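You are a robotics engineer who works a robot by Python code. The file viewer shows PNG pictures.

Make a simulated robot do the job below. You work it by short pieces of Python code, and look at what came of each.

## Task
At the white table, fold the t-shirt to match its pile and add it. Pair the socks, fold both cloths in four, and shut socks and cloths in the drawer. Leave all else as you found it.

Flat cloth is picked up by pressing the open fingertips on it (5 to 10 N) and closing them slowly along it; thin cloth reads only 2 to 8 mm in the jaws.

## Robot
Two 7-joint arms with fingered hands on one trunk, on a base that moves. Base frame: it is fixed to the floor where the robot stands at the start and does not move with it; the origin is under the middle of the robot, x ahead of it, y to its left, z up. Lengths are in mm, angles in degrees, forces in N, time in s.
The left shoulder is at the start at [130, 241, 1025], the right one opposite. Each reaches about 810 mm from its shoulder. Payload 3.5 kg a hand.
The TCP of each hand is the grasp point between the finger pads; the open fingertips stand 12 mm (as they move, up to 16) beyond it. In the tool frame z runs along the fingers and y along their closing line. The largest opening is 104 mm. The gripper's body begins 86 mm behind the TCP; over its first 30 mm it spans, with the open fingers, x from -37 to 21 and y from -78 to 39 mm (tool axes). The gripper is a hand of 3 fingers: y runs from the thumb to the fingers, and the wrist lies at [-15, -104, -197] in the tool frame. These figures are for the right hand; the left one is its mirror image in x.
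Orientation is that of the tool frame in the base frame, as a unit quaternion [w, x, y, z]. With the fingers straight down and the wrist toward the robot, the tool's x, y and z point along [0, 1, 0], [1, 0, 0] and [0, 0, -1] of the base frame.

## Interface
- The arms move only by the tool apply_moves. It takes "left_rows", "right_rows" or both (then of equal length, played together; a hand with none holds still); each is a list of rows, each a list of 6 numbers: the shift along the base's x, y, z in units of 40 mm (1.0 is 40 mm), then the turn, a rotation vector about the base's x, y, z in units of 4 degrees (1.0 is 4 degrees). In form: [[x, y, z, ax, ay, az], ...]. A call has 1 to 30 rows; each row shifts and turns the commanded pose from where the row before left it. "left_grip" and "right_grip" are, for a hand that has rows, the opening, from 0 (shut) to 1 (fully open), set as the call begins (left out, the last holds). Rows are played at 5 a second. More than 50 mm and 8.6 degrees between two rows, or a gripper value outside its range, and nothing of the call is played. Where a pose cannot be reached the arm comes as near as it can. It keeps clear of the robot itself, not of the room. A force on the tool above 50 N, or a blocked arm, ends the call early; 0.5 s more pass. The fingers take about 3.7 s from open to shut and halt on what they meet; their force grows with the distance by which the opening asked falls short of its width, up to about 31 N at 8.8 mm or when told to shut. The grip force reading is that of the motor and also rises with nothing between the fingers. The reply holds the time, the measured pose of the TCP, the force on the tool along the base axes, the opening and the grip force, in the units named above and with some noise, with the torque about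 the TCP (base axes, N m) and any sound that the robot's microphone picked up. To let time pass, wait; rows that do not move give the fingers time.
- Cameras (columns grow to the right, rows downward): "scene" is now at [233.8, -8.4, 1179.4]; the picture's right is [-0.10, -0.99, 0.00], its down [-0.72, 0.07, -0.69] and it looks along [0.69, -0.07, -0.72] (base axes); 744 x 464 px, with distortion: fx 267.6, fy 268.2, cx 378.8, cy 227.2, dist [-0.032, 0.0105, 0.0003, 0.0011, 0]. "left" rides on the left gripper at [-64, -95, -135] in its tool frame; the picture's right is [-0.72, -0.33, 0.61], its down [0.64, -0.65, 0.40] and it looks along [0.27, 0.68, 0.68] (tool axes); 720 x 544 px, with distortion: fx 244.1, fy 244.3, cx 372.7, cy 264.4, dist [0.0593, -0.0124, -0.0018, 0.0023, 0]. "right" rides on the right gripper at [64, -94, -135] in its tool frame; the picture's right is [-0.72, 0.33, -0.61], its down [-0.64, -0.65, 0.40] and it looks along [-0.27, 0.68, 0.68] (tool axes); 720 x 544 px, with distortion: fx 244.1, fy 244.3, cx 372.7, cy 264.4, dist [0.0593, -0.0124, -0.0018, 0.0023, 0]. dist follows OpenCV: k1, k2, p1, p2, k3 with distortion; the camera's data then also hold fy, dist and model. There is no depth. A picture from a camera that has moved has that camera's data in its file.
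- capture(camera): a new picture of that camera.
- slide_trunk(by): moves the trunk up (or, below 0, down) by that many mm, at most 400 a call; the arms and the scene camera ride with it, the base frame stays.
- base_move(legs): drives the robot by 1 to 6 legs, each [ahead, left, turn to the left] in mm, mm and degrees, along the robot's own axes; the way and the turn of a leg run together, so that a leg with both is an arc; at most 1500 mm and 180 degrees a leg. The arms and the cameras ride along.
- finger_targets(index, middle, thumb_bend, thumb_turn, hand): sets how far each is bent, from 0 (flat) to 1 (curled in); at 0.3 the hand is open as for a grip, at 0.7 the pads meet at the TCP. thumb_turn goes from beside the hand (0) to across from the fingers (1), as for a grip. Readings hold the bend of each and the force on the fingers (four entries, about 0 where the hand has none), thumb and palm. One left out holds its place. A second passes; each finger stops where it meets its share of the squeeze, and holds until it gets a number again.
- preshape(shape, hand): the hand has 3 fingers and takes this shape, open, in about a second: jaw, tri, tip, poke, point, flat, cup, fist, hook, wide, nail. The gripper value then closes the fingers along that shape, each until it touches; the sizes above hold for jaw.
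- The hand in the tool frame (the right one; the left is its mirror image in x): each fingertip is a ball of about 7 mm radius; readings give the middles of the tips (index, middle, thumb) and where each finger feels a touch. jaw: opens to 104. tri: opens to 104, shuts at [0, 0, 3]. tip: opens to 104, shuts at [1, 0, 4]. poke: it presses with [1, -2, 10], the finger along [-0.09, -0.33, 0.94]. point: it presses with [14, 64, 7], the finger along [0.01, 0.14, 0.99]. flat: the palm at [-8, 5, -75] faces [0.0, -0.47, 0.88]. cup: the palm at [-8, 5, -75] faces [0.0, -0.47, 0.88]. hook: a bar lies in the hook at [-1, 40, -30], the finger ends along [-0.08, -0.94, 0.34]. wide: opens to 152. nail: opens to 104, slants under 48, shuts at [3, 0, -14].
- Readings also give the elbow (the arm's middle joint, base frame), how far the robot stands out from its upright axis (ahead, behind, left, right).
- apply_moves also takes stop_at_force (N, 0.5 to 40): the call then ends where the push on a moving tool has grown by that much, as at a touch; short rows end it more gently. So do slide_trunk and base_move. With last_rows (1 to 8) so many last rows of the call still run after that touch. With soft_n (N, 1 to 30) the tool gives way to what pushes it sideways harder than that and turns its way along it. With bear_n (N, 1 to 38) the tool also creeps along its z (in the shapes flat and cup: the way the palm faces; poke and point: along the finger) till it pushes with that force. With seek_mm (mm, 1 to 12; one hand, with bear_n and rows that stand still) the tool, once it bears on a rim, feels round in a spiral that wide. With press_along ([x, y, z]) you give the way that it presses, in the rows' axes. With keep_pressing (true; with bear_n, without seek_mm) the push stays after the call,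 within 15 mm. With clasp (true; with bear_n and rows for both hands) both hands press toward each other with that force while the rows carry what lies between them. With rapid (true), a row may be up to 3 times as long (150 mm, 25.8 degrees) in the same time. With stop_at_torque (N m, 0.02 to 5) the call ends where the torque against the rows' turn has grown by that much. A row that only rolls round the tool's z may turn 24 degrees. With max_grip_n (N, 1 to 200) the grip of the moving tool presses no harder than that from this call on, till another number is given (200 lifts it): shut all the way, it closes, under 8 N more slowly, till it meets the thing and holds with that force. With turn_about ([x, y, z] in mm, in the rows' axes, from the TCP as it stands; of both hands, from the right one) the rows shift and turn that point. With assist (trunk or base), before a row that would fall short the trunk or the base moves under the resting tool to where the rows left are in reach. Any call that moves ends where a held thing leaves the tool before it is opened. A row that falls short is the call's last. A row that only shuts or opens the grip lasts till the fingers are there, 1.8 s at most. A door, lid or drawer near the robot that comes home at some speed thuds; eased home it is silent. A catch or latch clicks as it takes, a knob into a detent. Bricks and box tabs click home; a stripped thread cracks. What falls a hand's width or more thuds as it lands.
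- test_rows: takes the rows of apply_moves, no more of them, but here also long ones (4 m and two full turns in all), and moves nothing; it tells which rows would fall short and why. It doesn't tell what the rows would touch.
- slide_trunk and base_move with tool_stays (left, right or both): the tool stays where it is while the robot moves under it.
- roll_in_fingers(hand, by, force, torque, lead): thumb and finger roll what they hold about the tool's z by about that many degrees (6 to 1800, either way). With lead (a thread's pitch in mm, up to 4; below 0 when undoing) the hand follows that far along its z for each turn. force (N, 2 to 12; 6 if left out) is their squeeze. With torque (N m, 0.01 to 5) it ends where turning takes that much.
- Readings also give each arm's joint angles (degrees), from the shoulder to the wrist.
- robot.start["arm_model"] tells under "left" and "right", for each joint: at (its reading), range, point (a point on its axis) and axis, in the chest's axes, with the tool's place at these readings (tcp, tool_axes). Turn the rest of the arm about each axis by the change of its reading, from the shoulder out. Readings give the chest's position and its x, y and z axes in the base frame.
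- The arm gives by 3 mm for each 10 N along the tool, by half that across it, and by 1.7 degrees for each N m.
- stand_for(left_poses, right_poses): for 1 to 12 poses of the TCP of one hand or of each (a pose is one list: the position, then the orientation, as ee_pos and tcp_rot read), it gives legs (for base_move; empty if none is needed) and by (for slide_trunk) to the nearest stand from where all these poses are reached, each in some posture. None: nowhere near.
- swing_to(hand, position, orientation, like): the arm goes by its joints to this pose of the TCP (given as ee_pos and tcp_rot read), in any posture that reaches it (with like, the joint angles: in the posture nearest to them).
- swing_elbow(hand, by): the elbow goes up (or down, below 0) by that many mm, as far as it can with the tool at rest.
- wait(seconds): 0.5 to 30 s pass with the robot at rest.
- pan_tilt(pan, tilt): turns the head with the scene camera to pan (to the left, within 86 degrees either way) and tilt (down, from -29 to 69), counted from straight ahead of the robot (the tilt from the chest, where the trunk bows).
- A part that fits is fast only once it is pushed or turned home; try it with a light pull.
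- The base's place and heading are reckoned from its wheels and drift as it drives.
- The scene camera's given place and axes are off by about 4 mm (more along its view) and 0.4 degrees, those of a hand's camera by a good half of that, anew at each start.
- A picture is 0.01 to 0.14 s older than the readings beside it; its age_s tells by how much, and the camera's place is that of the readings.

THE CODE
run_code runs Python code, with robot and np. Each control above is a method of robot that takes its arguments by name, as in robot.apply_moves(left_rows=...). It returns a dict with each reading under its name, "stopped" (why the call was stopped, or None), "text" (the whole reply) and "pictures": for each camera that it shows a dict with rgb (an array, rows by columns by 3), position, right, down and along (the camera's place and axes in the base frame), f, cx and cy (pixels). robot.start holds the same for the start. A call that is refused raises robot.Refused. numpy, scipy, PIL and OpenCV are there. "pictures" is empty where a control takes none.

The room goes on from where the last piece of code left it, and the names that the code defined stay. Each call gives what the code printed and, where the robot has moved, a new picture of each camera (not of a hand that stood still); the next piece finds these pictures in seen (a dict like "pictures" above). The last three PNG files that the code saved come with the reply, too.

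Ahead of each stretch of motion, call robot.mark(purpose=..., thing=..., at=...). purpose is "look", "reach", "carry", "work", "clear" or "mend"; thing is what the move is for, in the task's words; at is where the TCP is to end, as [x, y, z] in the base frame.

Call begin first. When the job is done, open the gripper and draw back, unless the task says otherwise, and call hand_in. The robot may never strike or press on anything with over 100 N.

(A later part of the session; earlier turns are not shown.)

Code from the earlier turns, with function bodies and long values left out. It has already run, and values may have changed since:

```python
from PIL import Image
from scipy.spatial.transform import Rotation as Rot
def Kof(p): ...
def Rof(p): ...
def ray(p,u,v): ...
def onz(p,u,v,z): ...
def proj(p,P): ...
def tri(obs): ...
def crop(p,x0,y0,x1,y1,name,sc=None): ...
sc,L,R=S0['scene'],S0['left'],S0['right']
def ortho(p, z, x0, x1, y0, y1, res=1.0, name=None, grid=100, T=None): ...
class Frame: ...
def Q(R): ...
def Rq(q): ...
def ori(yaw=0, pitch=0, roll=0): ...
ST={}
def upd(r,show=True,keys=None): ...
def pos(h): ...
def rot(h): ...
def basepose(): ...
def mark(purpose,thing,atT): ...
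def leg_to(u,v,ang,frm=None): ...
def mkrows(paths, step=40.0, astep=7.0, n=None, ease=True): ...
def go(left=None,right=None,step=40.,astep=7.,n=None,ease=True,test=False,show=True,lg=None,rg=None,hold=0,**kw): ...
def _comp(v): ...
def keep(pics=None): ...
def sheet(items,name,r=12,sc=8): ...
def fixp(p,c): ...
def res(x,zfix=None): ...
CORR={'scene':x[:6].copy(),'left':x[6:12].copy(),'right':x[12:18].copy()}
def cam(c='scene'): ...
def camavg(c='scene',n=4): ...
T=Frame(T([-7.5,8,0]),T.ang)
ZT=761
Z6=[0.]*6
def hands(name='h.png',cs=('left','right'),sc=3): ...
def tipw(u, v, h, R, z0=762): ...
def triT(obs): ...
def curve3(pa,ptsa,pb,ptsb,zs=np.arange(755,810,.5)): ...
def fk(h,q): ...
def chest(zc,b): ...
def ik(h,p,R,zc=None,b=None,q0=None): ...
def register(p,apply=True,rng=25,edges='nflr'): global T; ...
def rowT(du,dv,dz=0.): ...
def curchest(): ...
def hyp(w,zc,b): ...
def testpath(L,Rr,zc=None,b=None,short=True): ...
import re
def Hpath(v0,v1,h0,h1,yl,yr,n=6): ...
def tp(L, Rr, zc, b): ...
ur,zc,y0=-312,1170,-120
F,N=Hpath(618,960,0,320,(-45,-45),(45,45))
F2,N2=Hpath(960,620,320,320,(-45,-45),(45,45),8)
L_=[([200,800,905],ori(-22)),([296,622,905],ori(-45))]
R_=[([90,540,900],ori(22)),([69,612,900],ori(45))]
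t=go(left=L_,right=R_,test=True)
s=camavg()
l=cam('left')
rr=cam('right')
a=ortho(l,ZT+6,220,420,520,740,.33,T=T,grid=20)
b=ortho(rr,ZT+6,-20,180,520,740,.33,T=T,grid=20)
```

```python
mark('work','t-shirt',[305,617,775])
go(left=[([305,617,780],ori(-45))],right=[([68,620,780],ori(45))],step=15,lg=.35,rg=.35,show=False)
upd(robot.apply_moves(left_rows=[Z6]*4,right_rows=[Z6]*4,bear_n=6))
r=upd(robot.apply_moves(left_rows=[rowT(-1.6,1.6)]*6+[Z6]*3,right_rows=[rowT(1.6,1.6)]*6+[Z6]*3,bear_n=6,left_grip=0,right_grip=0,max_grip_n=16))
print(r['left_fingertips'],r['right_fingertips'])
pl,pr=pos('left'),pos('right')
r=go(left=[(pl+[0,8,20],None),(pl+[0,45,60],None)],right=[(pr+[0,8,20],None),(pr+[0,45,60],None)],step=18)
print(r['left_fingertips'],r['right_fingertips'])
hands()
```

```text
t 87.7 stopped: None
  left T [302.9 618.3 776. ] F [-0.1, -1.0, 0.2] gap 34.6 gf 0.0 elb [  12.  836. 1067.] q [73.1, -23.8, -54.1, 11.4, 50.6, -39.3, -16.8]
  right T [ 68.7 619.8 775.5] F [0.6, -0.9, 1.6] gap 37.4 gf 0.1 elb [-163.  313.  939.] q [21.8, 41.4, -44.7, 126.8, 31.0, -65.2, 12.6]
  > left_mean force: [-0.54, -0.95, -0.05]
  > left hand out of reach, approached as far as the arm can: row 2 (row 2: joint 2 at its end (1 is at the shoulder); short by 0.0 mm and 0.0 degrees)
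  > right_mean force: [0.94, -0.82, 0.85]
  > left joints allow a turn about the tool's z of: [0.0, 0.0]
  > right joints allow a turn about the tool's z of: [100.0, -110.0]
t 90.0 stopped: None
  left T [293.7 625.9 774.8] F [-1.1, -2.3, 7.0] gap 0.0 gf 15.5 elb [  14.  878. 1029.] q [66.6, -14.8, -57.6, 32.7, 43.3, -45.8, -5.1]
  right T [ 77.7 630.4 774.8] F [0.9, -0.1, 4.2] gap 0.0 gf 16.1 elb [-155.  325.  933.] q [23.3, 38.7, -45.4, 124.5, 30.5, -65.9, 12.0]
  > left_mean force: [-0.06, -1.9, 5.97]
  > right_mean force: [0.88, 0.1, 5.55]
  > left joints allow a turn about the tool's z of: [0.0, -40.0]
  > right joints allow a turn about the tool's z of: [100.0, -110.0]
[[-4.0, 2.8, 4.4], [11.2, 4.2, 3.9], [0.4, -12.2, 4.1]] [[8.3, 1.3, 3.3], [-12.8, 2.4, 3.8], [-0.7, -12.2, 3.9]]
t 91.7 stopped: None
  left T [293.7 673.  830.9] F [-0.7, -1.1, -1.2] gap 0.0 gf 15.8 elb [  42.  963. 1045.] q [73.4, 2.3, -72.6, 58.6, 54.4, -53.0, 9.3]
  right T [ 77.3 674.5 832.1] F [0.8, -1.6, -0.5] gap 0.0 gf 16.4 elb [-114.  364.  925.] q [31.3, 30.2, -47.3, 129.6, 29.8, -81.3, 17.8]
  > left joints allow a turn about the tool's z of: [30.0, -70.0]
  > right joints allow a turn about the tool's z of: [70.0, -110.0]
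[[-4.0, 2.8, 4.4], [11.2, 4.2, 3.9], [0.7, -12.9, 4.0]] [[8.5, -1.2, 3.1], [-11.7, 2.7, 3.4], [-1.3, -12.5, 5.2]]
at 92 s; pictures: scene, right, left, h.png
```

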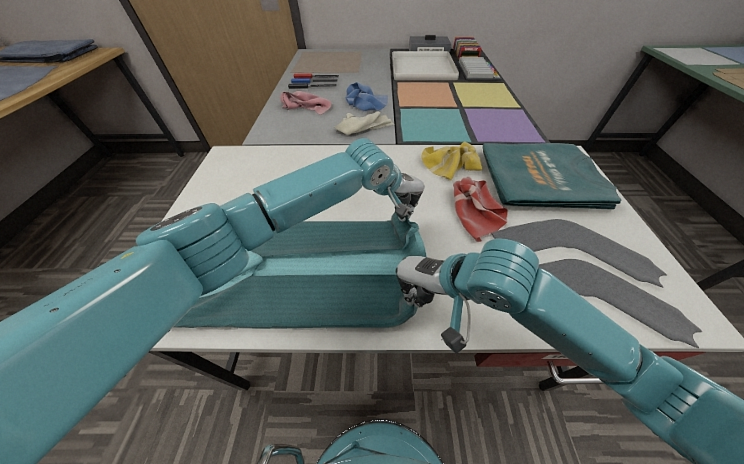

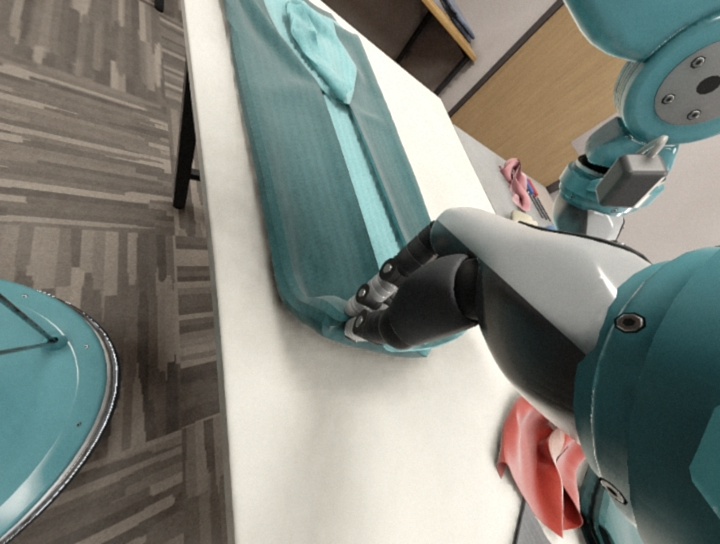

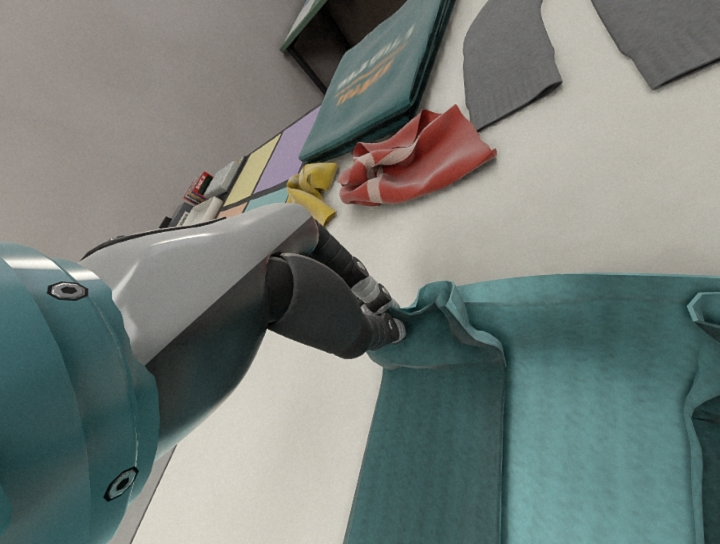

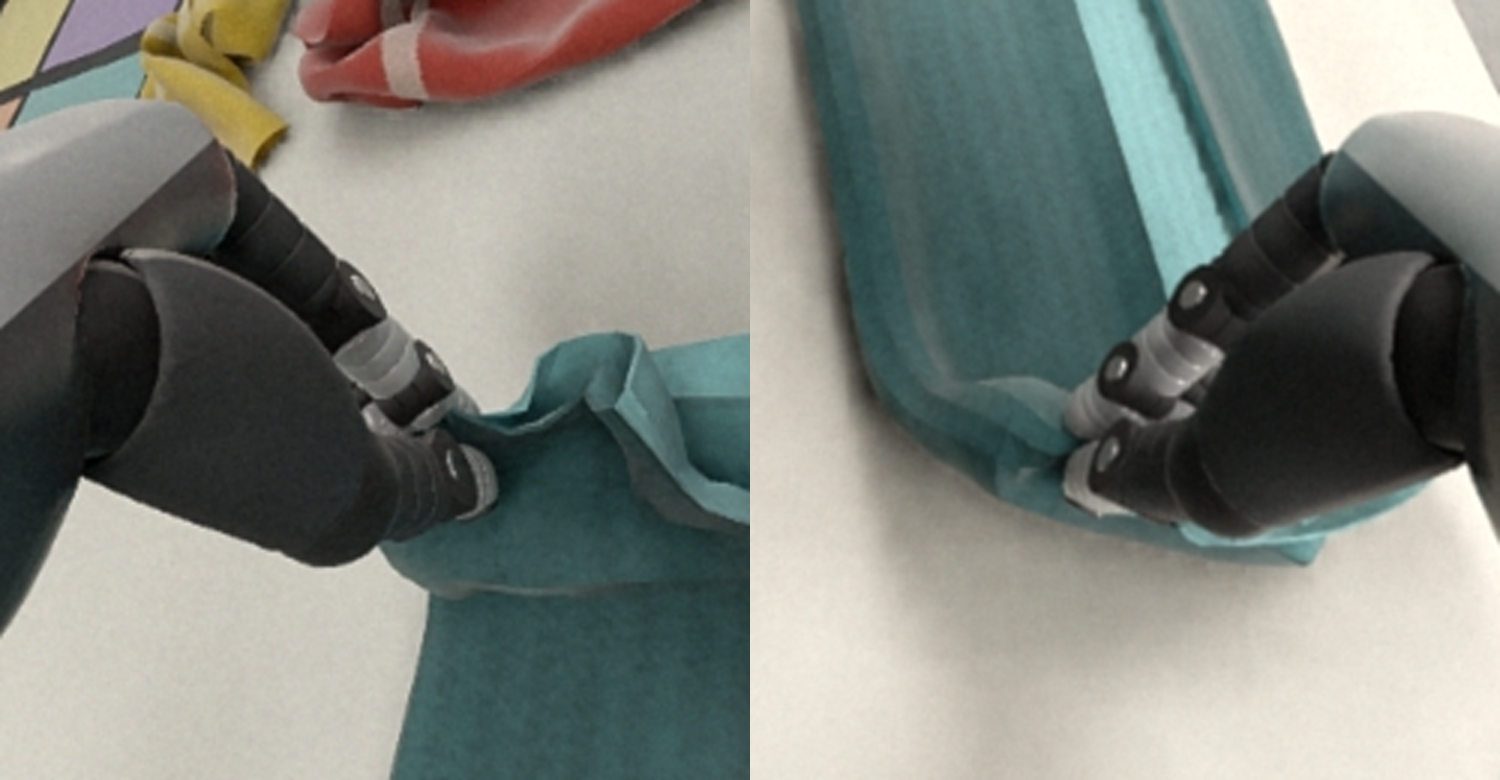

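```python
L_=[([299,760,915],None),([301,955,1088],None)]; R_=[([72,760,915],None),([68,955,1088],None)]
mark('work','t-shirt',L_[-1][0])
t=go(left=L_,right=R_,test=True)
if 'every row is in reach' in t['text']:
    r=go(left=L_,right=R_,step=32)
    if not r['stopped']:
        r=upd(robot.base_move(legs=[leg_to(-312,1075,0)],tool_stays='both')); print(basepose())
s=camavg(); register(s); ortho(s,ZT+6,-50,650,500,1400,0.7,'a.png',T=T,grid=50); hands()
```

```text
TEST 12 every row is in reach
left fingertips at the last pose, as now bent (base frame): [[643.0, 501.0, 1083.0], [652.0, 513.0, 1083.0], [632.0, 512.0, 1083.0]]
right fingertips at the last pose, as now bent (base frame): [[414.0, 438.0, 1085.0], [433.0, 433.0, 1084.0], [417.0, 423.0, 1083.0]]
t 95.6 stopped: None
  left T [ 300.4  954.1 1087.6] F [-0.9, -1.0, -1.0] gap 0.0 gf 15.6 elb [  15. 1150. 1157.] q [92.9, 39.0, -55.1, 76.9, 84.2, -82.6, -10.7]
  right T [  68.2  954.8 1087.7] F [1.3, -1.1, -0.9] gap 0.0 gf 16.1 elb [  42.  596. 1243.] q [113.3, -13.7, -79.7, 87.7, 72.0, -77.8, 59.8]
  > left joints allow a turn about the tool's z of: [50.0, -140.0]
  > right joints allow a turn about the tool's z of: [30.0, -80.0]
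t 102.9 stopped: None
  left T [ 301.6  959.6 1087.4] F [-0.7, -0.9, -1.1] gap 0.0 gf 15.3 elb [  54. 1235. 1200.] q [102.8, -11.6, -63.8, 41.9, 69.0, -72.9, 6.2]
  right T [  69.4  961.3 1087.9] F [0.4, -0.8, -0.9] gap 0.0 gf 15.7 elb [ -38.  614. 1196.] q [103.8, 53.2, -66.7, 135.9, 88.1, -78.0, 40.5]
[-3.15053178e+02  1.08249014e+03  1.29808270e-03]
reg [ 0.51 -1.2  -0.13] {'n': (31, -0.3), 'f': (16, -1.0), 'l': (33, 0.1), 'r': (0, 0.0)}
at 103 s; pictures: scene, right, left, a.png, h.png
```

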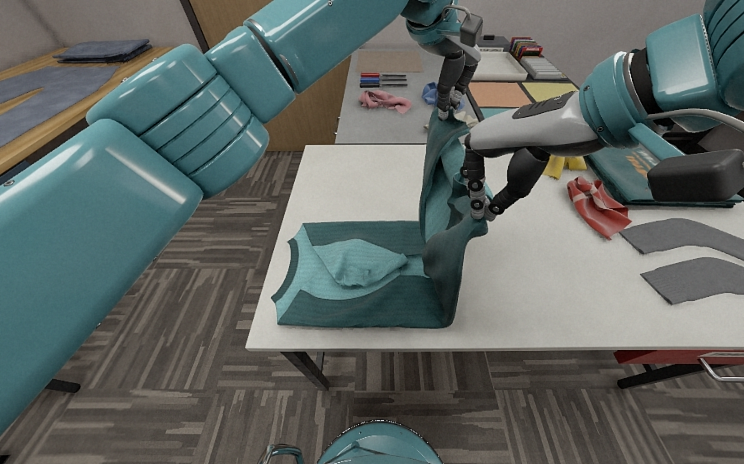

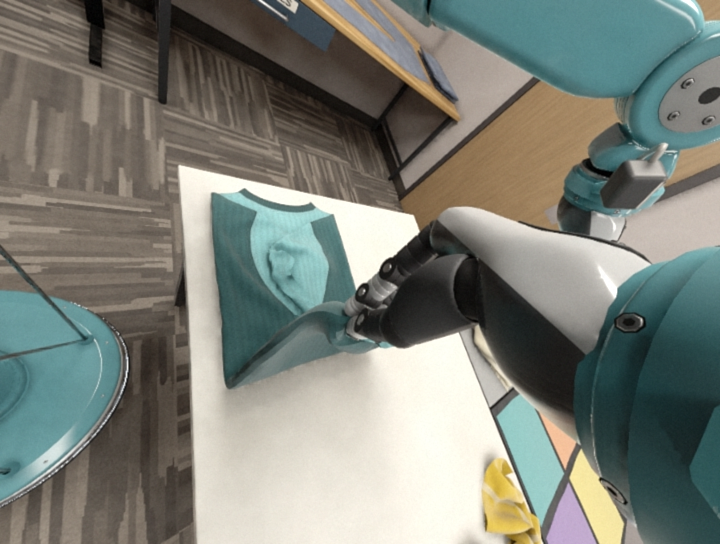

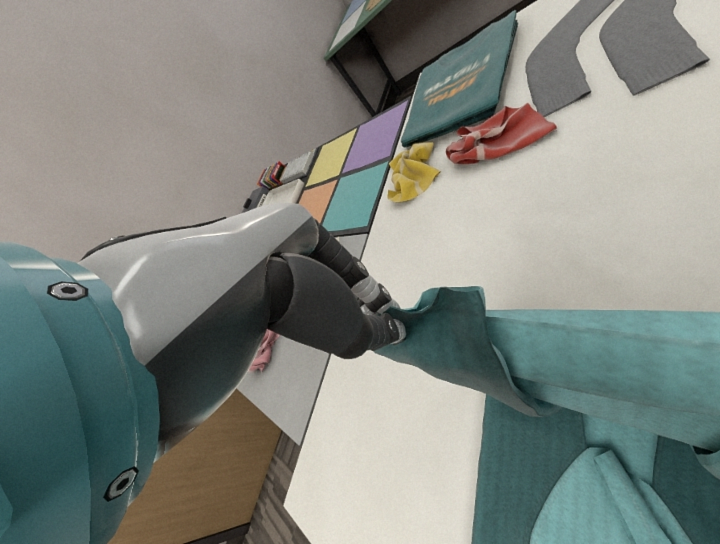

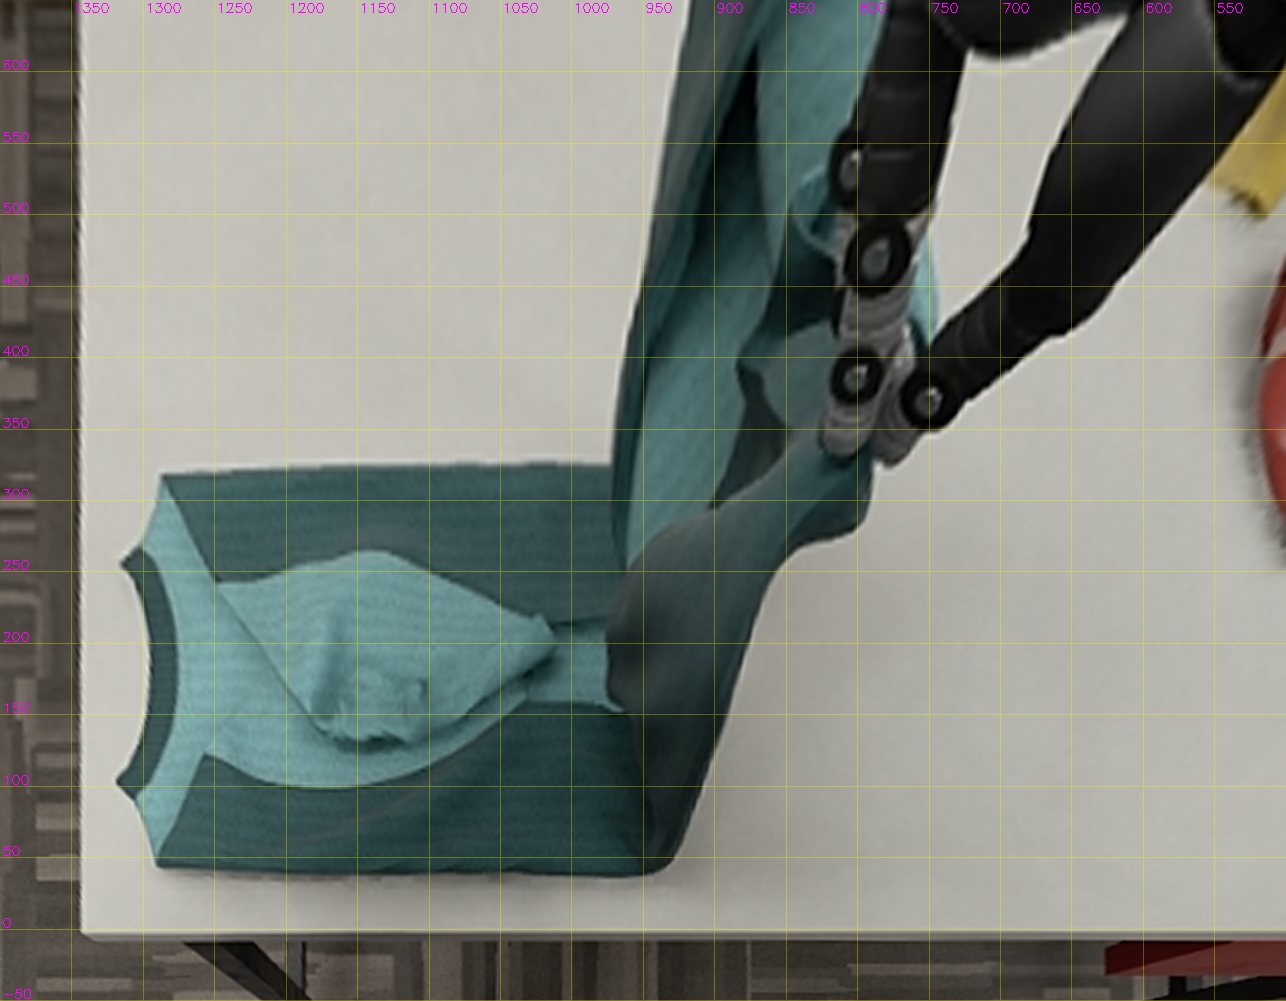

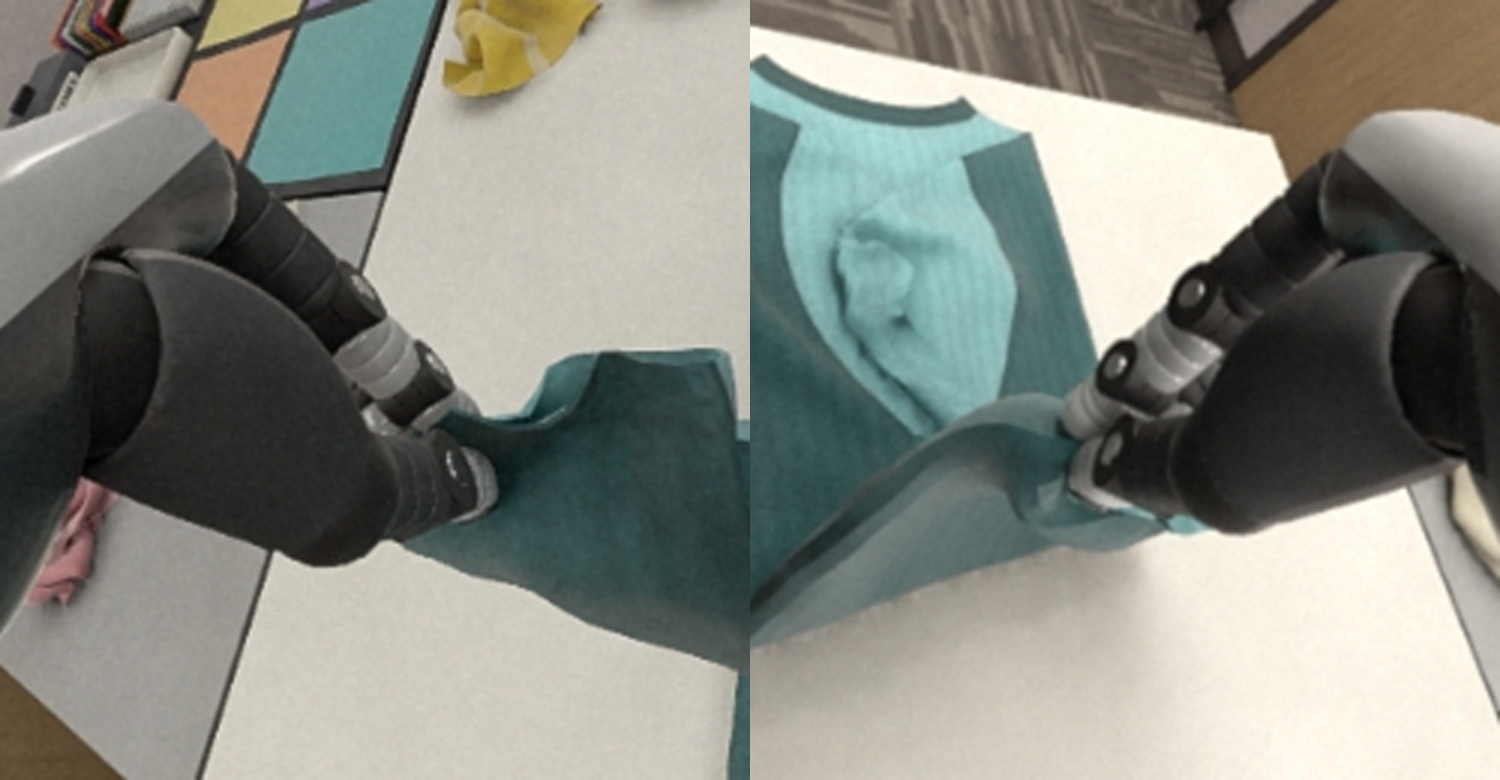

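```python
L_=[([300,1015,1082],None),([299,1150,950],None),([298,1255,845],None),([297,1297,797],None)]
R_=[([66,1015,1082],None),([65,1150,950],None),([64,1255,845],None),([64,1297,797],None)]
mark('work','t-shirt',L_[-1][0])
t=go(left=L_,right=R_,test=True)
if 'every row is in reach' in t['text']:
    r=go(left=L_,right=R_,step=28)
s=camavg(); ortho(s,ZT+15,-50,500,850,1400,0.5,'a.png',T=T,grid=50); hands()
```

```text
TEST 14 every row is in reach
left fingertips at the last pose, as now bent (base frame): [[537.0, 825.0, 794.0], [546.0, 837.0, 793.0], [527.0, 836.0, 793.0]]
right fingertips at the last pose, as now bent (base frame): [[307.0, 763.0, 794.0], [326.0, 756.0, 793.0], [311.0, 749.0, 793.0]]
t 107.9 stopped: None
  left T [ 296.8 1297.4  796.8] F [-0.5, -1.5, -0.6] gap 0.0 gf 15.9 elb [ -18. 1491. 1046.] q [67.5, 39.2, -69.8, 70.8, 80.9, -46.5, -22.4]
  right T [  64.  1297.   797.2] F [1.3, -1.5, 0.9] gap 0.0 gf 16.6 elb [-1.000e+00  9.330e+02  1.005e+03] q [64.6, -12.3, -91.8, 82.3, 26.4, -68.1, 55.3]
  > left joints allow a turn about the tool's z of: [40.0, -140.0]
  > right joints allow a turn about the tool's z of: [30.0, -80.0]
at 109 s; pictures: scene, right, left, a.png, h.png
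```

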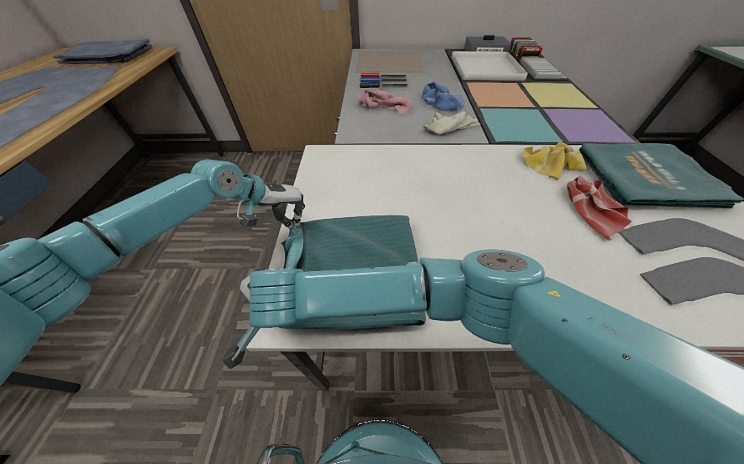

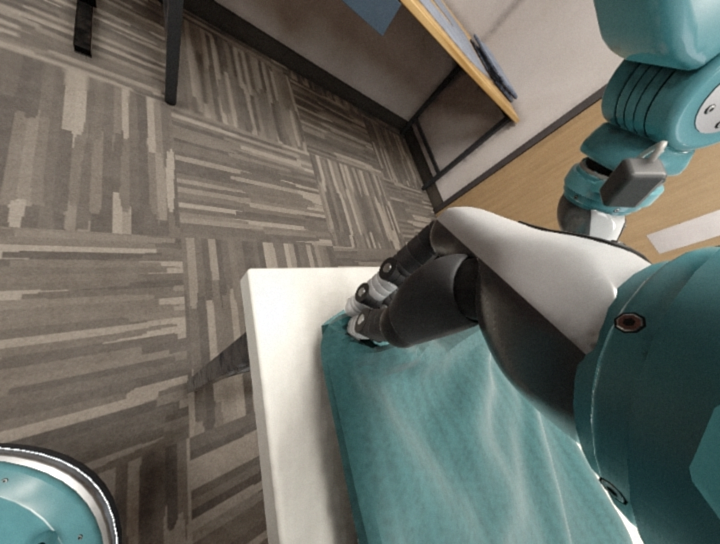

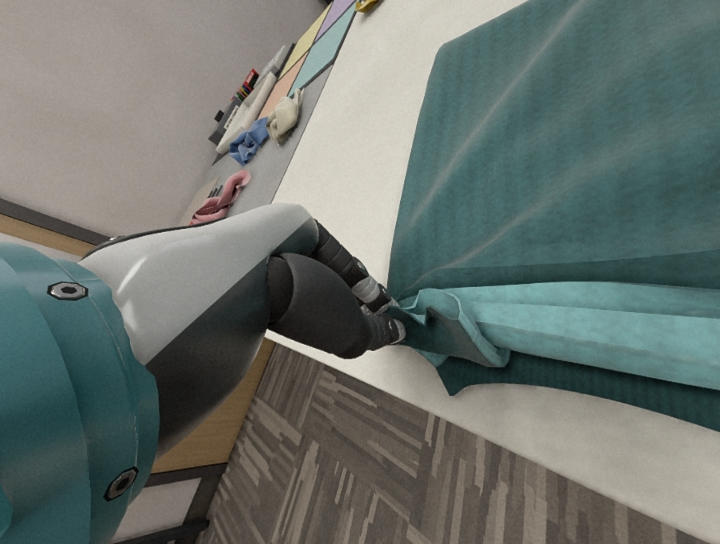

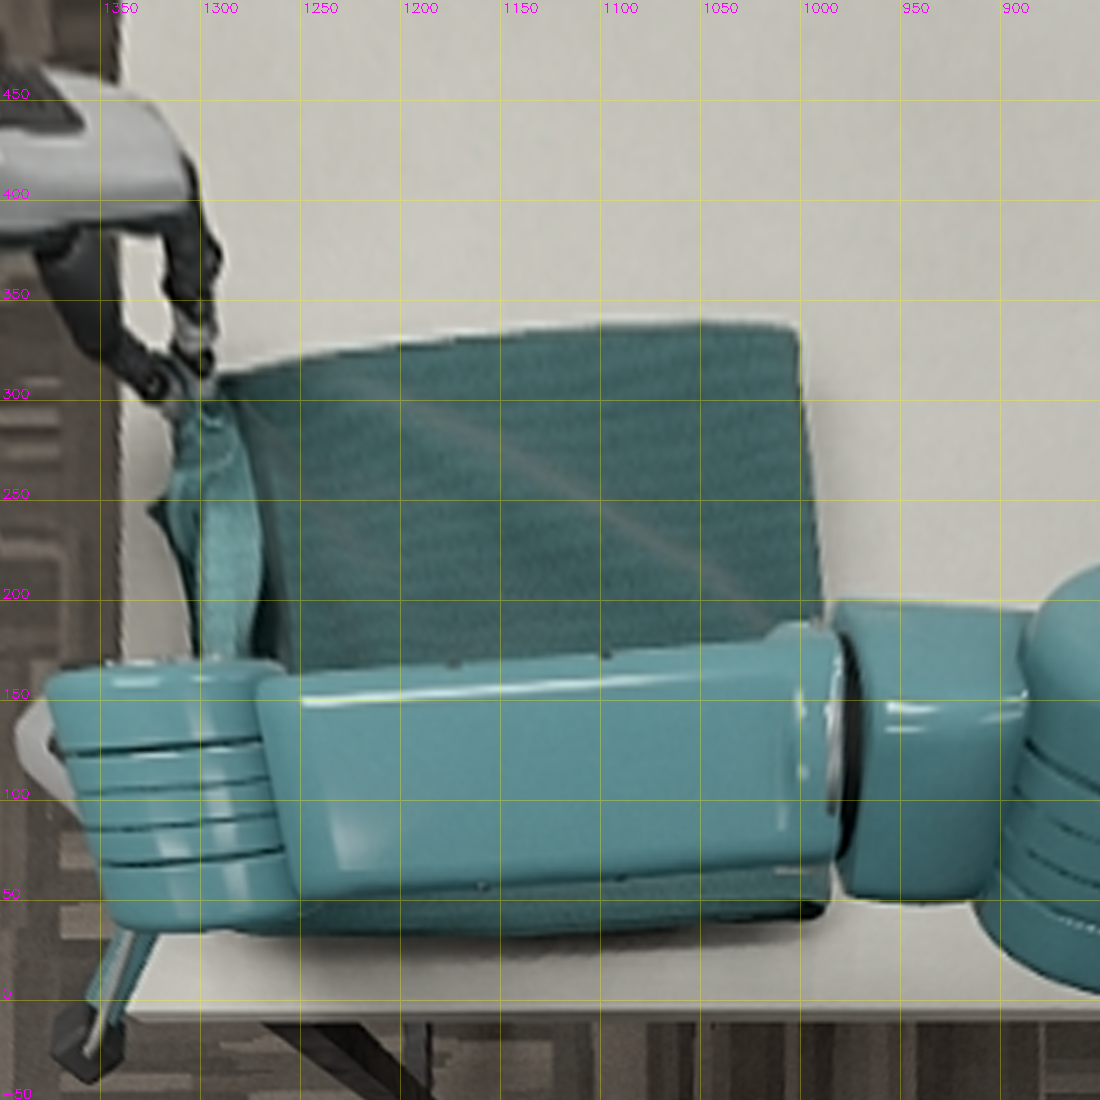

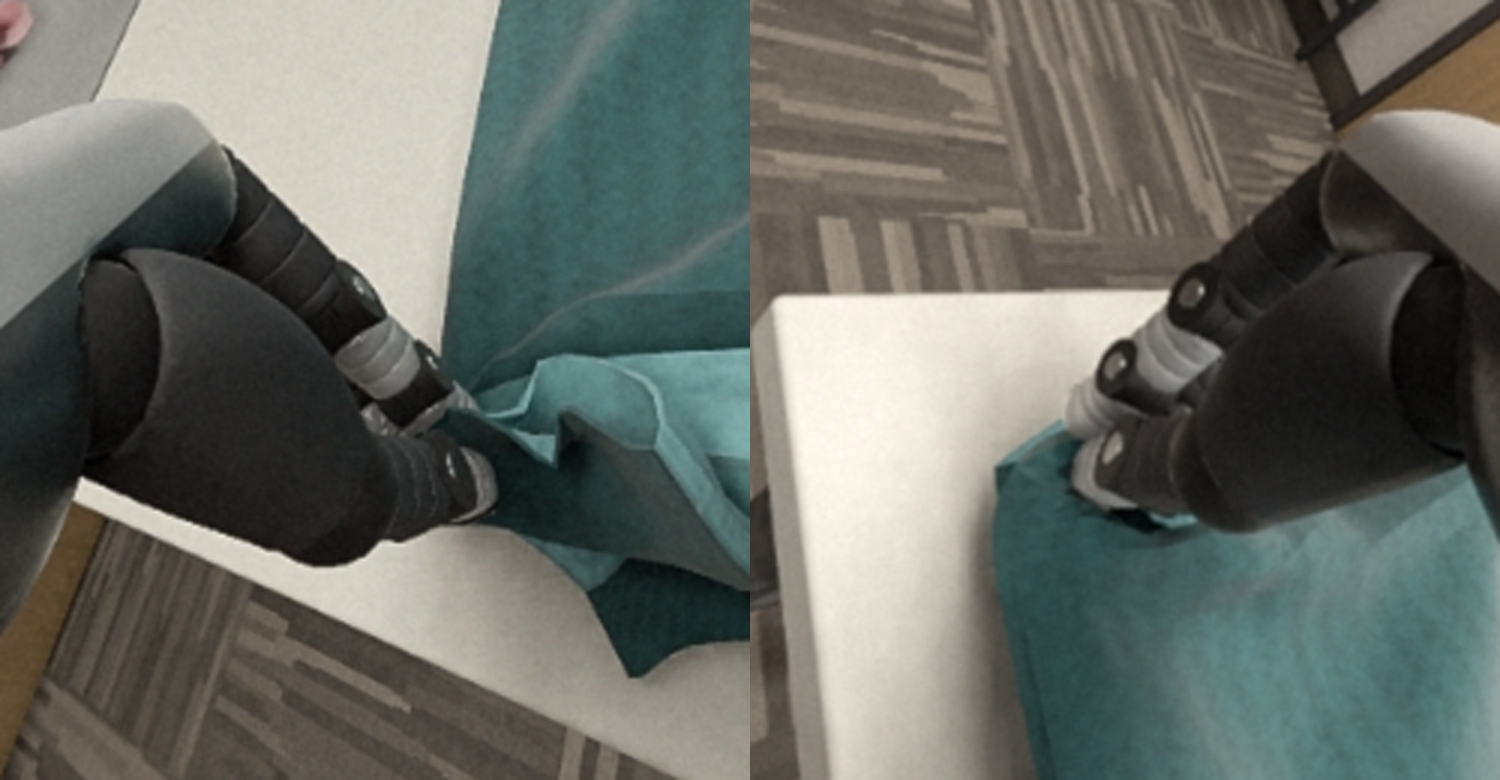

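```python
pl,pr=pos('left'),pos('right')
mark('clear','t-shirt',pl+[20,50,90])
go(left=[(pl+[2,0,-4],None)],right=[(pr+[-2,0,-4],None)],n=2,hold=1,lg=.22,rg=.22,show=False)
L_=[(pl+[8,28,-6],None),(pl+[14,52,2],None),(pl+[14,50,100],None)]
R_=[(pr+[-8,28,-6],None),(pr+[-14,52,2],None),(pr+[-20,20,110],None)]
t=go(left=L_,right=R_,test=True)
if 'every row is in reach' in t['text']:
    r=go(left=L_,right=R_,step=25)
hands(sc=3)
```

```text
TEST 6 every row is in reach
left fingertips at the last pose, as now bent (base frame): [[550.0, 868.0, 893.0], [558.0, 883.0, 893.0], [518.0, 891.0, 894.0]]
right fingertips at the last pose, as now bent (base frame): [[294.0, 792.0, 903.0], [309.0, 784.0, 904.0], [281.0, 754.0, 905.0]]
t 111.6 stopped: stopped in row 5 (right hand): the held thing left the tool; the commanded pose is now the measured one
  left T [ 310.7 1350.   812.1] F [-0.7, -0.7, -1.2] gap 18.7 gf 0.2 elb [ -21. 1500. 1054.] q [68.3, 41.0, -65.5, 63.8, 88.0, -50.7, -34.2]
  right T [  47.1 1348.9  813.1] F [1.2, -1.5, -1.0] gap 23.0 gf 0.1 elb [ -20.  984. 1016.] q [64.0, -22.9, -90.6, 71.9, 26.1, -68.8, 54.3]
  > left joints allow a turn about the tool's z of: [30.0, -140.0]
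  > right joints allow a turn about the tool's z of: [0.0, -50.0]
  > stopped in row 5 (right hand): the held thing left the tool; the commanded pose is now the measured one
at 112 s; pictures: scene, right, left, h.png
```

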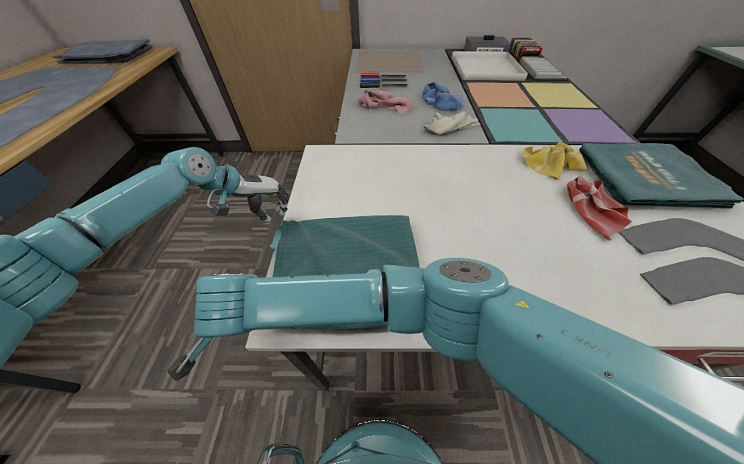

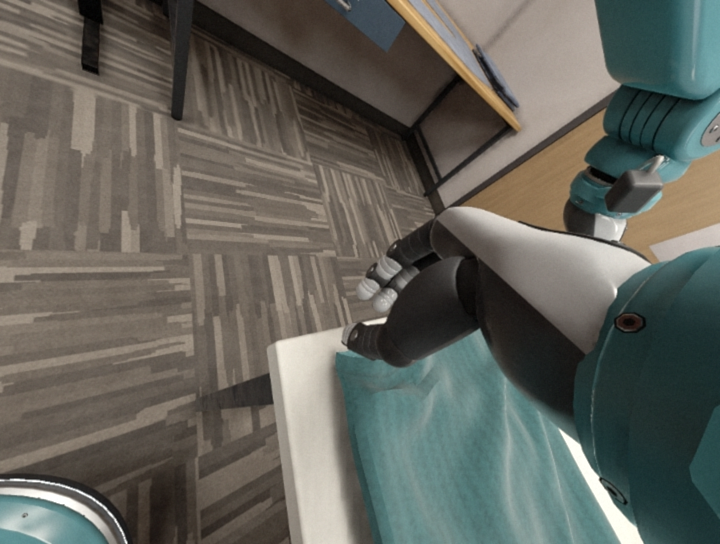

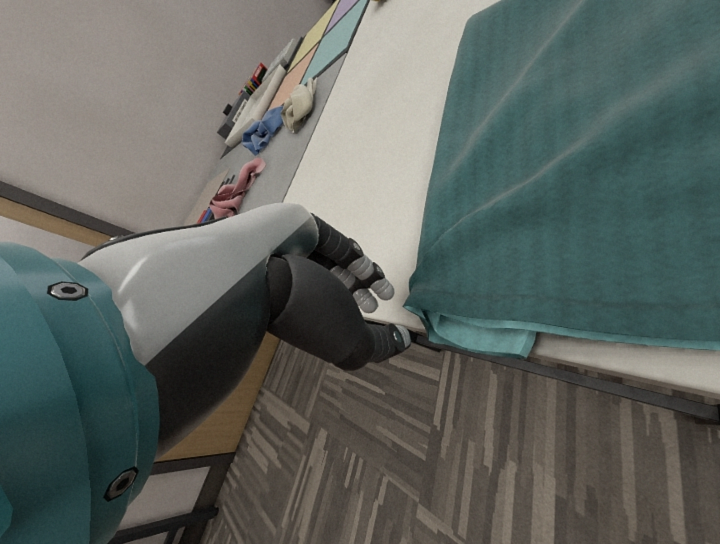

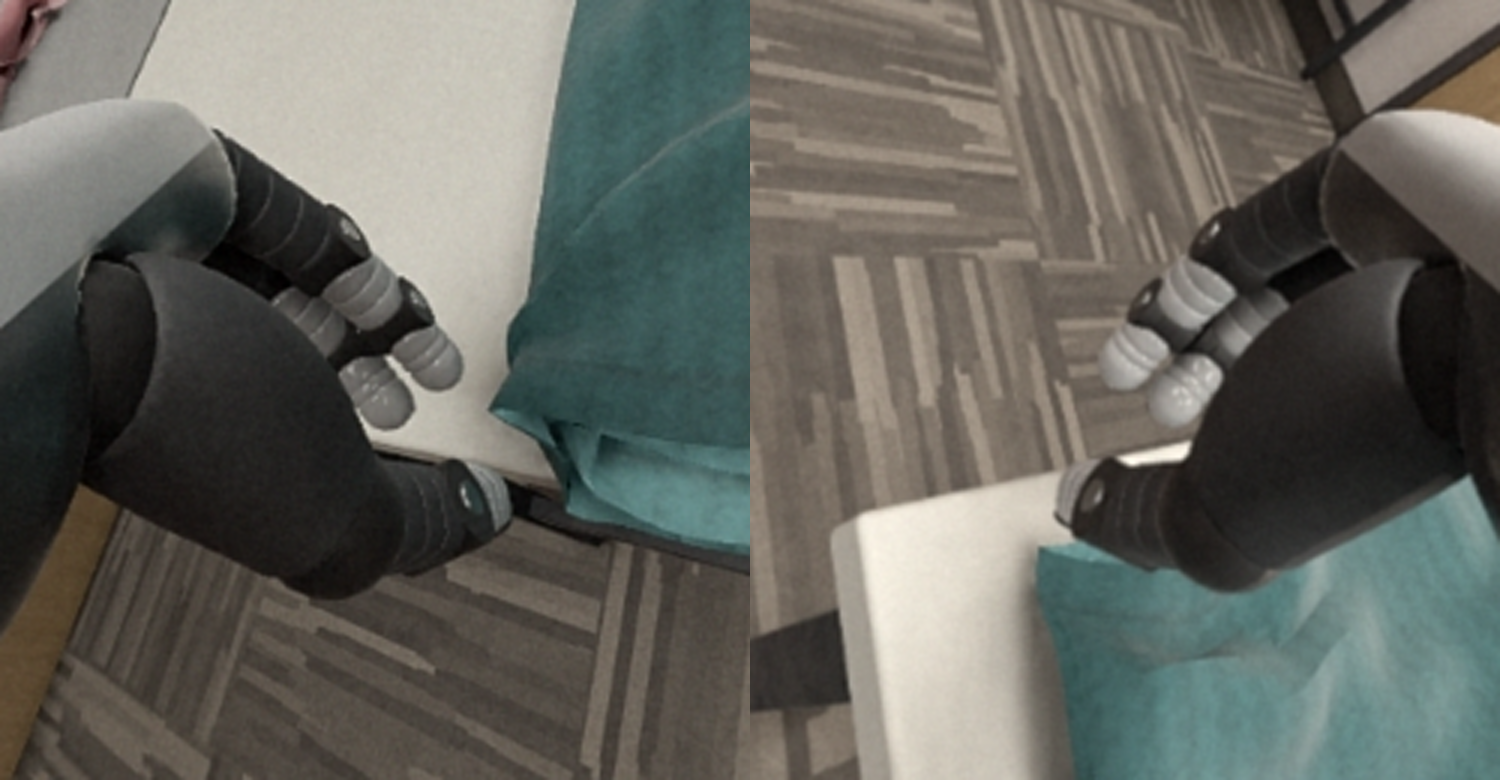

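```python
def Cpath(yl,yr):
    L=[([72,1000,z],ori(yl)) for z in(860,775,900)]; Rr=[([292,1010,z],ori(yr)) for z in(860,775,900)]
    return L,Rr
for psi in(30,45,60):
  for vr in(600,680,760):
    for zc in(1170,):
      b=[-250,vr,psi]
      L,Rr=Cpath(80,90)
      print(psi,vr,zc,tp(L,Rr,zc,b),ik('left',*L[1],zc,b,[30,25,-35,90,20,-60,30])[:2],ik('right',*Rr[1],zc,b,[50,25,-35,60,20,-60,20])[:2])
print(T.inv(onz(fixp(sc,CORR['scene']),550,200,0)),T.inv(onz(fixp(sc,CORR['scene']),446,116,0)),T.inv(onz(fixp(sc,CORR['scene']),600,188,0)))
ortho(fixp(sc,CORR['scene']),0,-900,1900,-1900,600,2.2,'a.png',T=T,grid=200)
```

```text
30 600 1170 [('right', 'row 2, 3, 4 ', 'the arm is stretched', '28.0')] (0.0, array([  25.,    8.,  -32.,  106.,  -23., -107.,   73.])) (35.5, array([ 73., -20., -18.,  11.,  36., -42., -50.]))
30 680 1170 [] (0.0, array([  22.,   -0.,  -40.,  107.,  -32., -112.,   76.])) (0.0, array([ 65.,  -8., -33.,  34.,  47., -57., -44.]))
30 760 1170 [] (0.0, array([  15.,  -12.,  -44.,  103.,  -45., -112.,   77.])) (0.0, array([ 54.,  11., -40.,  65.,  53., -64., -34.]))
45 600 1170 [] (0.0, array([  35.,   -4.,  -44.,   90.,  -22., -101.,   72.])) (0.0, array([ 64.,   3., -31.,  38.,  47., -56., -36.]))
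45 680 1170 [] (0.0, array([  30.,  -10.,  -50.,   91.,  -29., -106.,   76.])) (0.0, array([ 51.,  20., -36.,  69.,  52., -62., -25.]))
45 760 1170 [] (0.0, array([  26.,  -17.,  -58.,   89.,  -34., -110.,   82.])) (0.0, array([ 42.,  34., -35.,  87.,  57., -62., -21.]))
60 600 1170 [] (0.0, array([ 42., -18., -52.,  70., -20., -92.,  72.])) (0.0, array([ 48.,  30., -30.,  70.,  52., -59., -19.]))
60 680 1170 [] (0.0, array([  38.,  -20.,  -63.,   74.,  -20., -100.,   80.])) (0.0, array([ 36.,  44., -28.,  88.,  57., -58., -13.]))
60 760 1170 [] (7.3, array([  53.,  -20.,  -90.,   77.,    9., -107.,  107.])) (0.0, array([ 21.,  59., -25., 101.,  64., -49., -10.]))
[  549.0131303 -1014.7818177     0.       ] [ 1919.4742631  -1083.36028339     0.        ] [  502.6308829  -1454.06615747     0.        ]
at 112 s; pictures: scene, a.png
```

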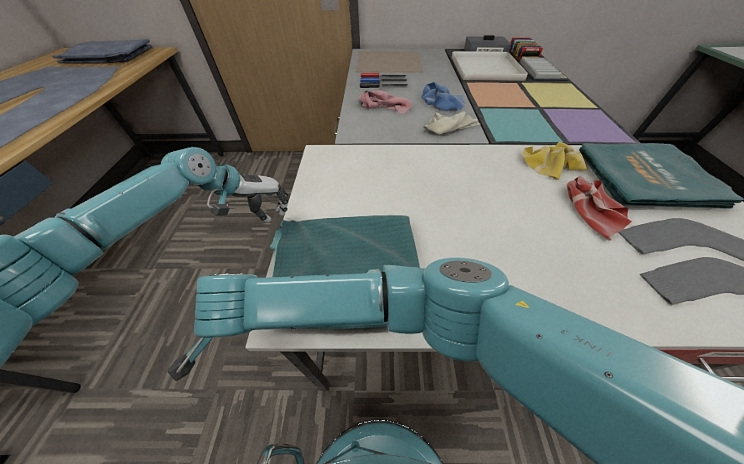

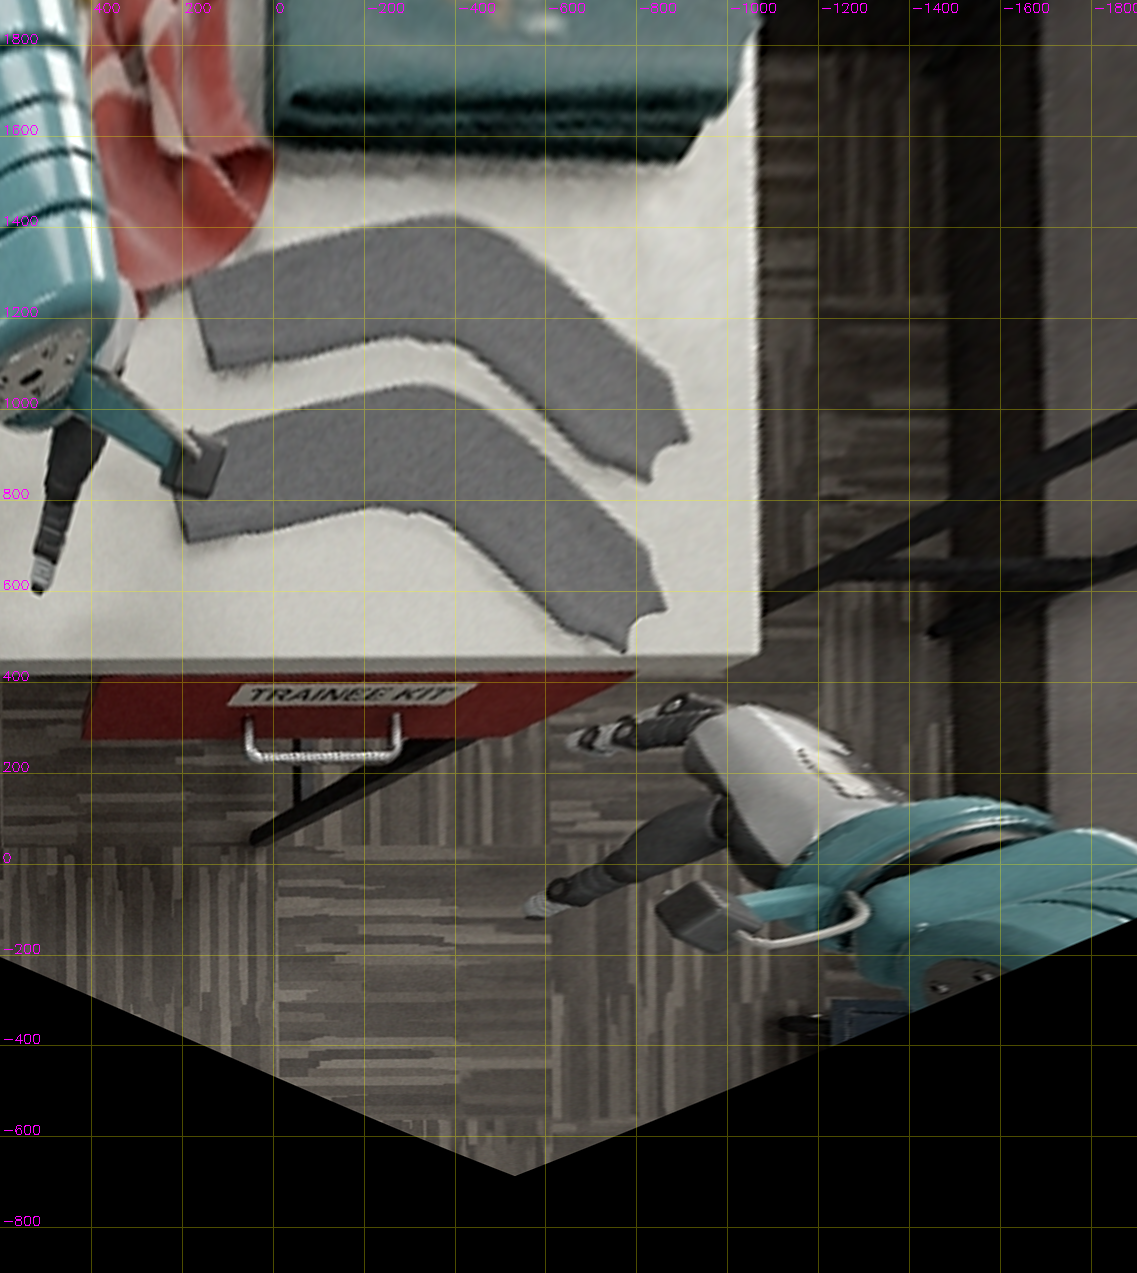

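```python
def rel(w,b_to,b_from=None):
    # pose now that will become w after driving to b_to
    b0=basepose() if b_from is None else b_from
    M=Rot.from_euler('z',b0[2]-b_to[2],degrees=True).as_matrix()
    return (np.array([b0[0],b0[1],0])+M@(np.array(w[0],float)-[b_to[0],b_to[1],0]),M@w[1])
bC=[-250,660,45]
wl=rel(([72,985,900],ori(80)),bC); wr=rel(([292,995,900],ori(90)),bC)
L_=[([305,1350,880],None),([250,1290,905],ori(-15)),wl]; R_=[([55,1300,880],None),([170,1090,905],None),wr]
mark('reach','t-shirt',[292,1005,780])
t=go(left=L_,right=R_,test=True)
if 'every row is in reach' in t['text']:
    r=go(left=L_,right=R_,lg=.5,rg=.5)
    r=upd(robot.base_move(legs=[leg_to(*bC)])); print(basepose())
s=camavg(); register(s); ortho(s,ZT+15,-50,500,850,1400,0.5,'a.png',T=T,grid=50)
l=cam('left'); rr=cam('right')
a=ortho(l,ZT+15,-20,400,900,1400,.66,T=T,grid=50); b=ortho(rr,ZT+15,-20,400,900,1400,.66,T=T,grid=50)
Image.fromarray(np.hstack([a,b])).save('b.png')
```

```text
TEST 19 every row is in reach
left fingertips at the last pose, as now bent (base frame): [[469.0, 591.0, 896.0], [456.0, 602.0, 896.0], [442.0, 565.0, 897.0]]
right fingertips at the last pose, as now bent (base frame): [[656.0, 508.0, 896.0], [672.0, 501.0, 897.0], [645.0, 472.0, 897.0]]
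t 116.2 stopped: None
  left T [ 141.3 1085.6  900. ] F [-0.4, 1.3, 0.1] gap 49.7 gf 0.3 elb [  58. 1316. 1099.] q [85.9, 4.5, -91.1, 102.5, 47.5, -115.3, 126.3]
  right T [304.5 937.1 899.4] F [0.5, -0.8, -0.3] gap 50.8 gf 0.0 elb [  13.  690. 1093.] q [80.5, 35.1, -73.6, 78.8, 77.0, -55.4, -4.6]
  > left joints allow a turn about the tool's z of: [270.0, -50.0]
  > right joints allow a turn about the tool's z of: [140.0, -50.0]
t 119.1 stopped: None
  left T [ 69.8 993.4 900.2] F [-0.9, 0.9, 0.4] gap 49.7 gf 0.0 elb [-153. 1098. 1099.] q [85.9, 4.5, -91.0, 102.5, 47.5, -115.3, 126.2]
  right T [ 290.  1003.8  900.1] F [1.2, 0.3, -0.5] gap 50.8 gf 0.1 elb [ 260.  623. 1093.] q [80.6, 35.1, -73.6, 79.0, 77.0, -55.4, -4.5]
[-245.10977545  668.22729891   44.63199883]
reg [3.18 3.28 0.2 ] {'n': (19, -0.8), 'f': (24, -4.4), 'l': (17, 0.1), 'r': (0, 0.0)}
at 119 s; pictures: scene, right, left, a.png, b.png
```

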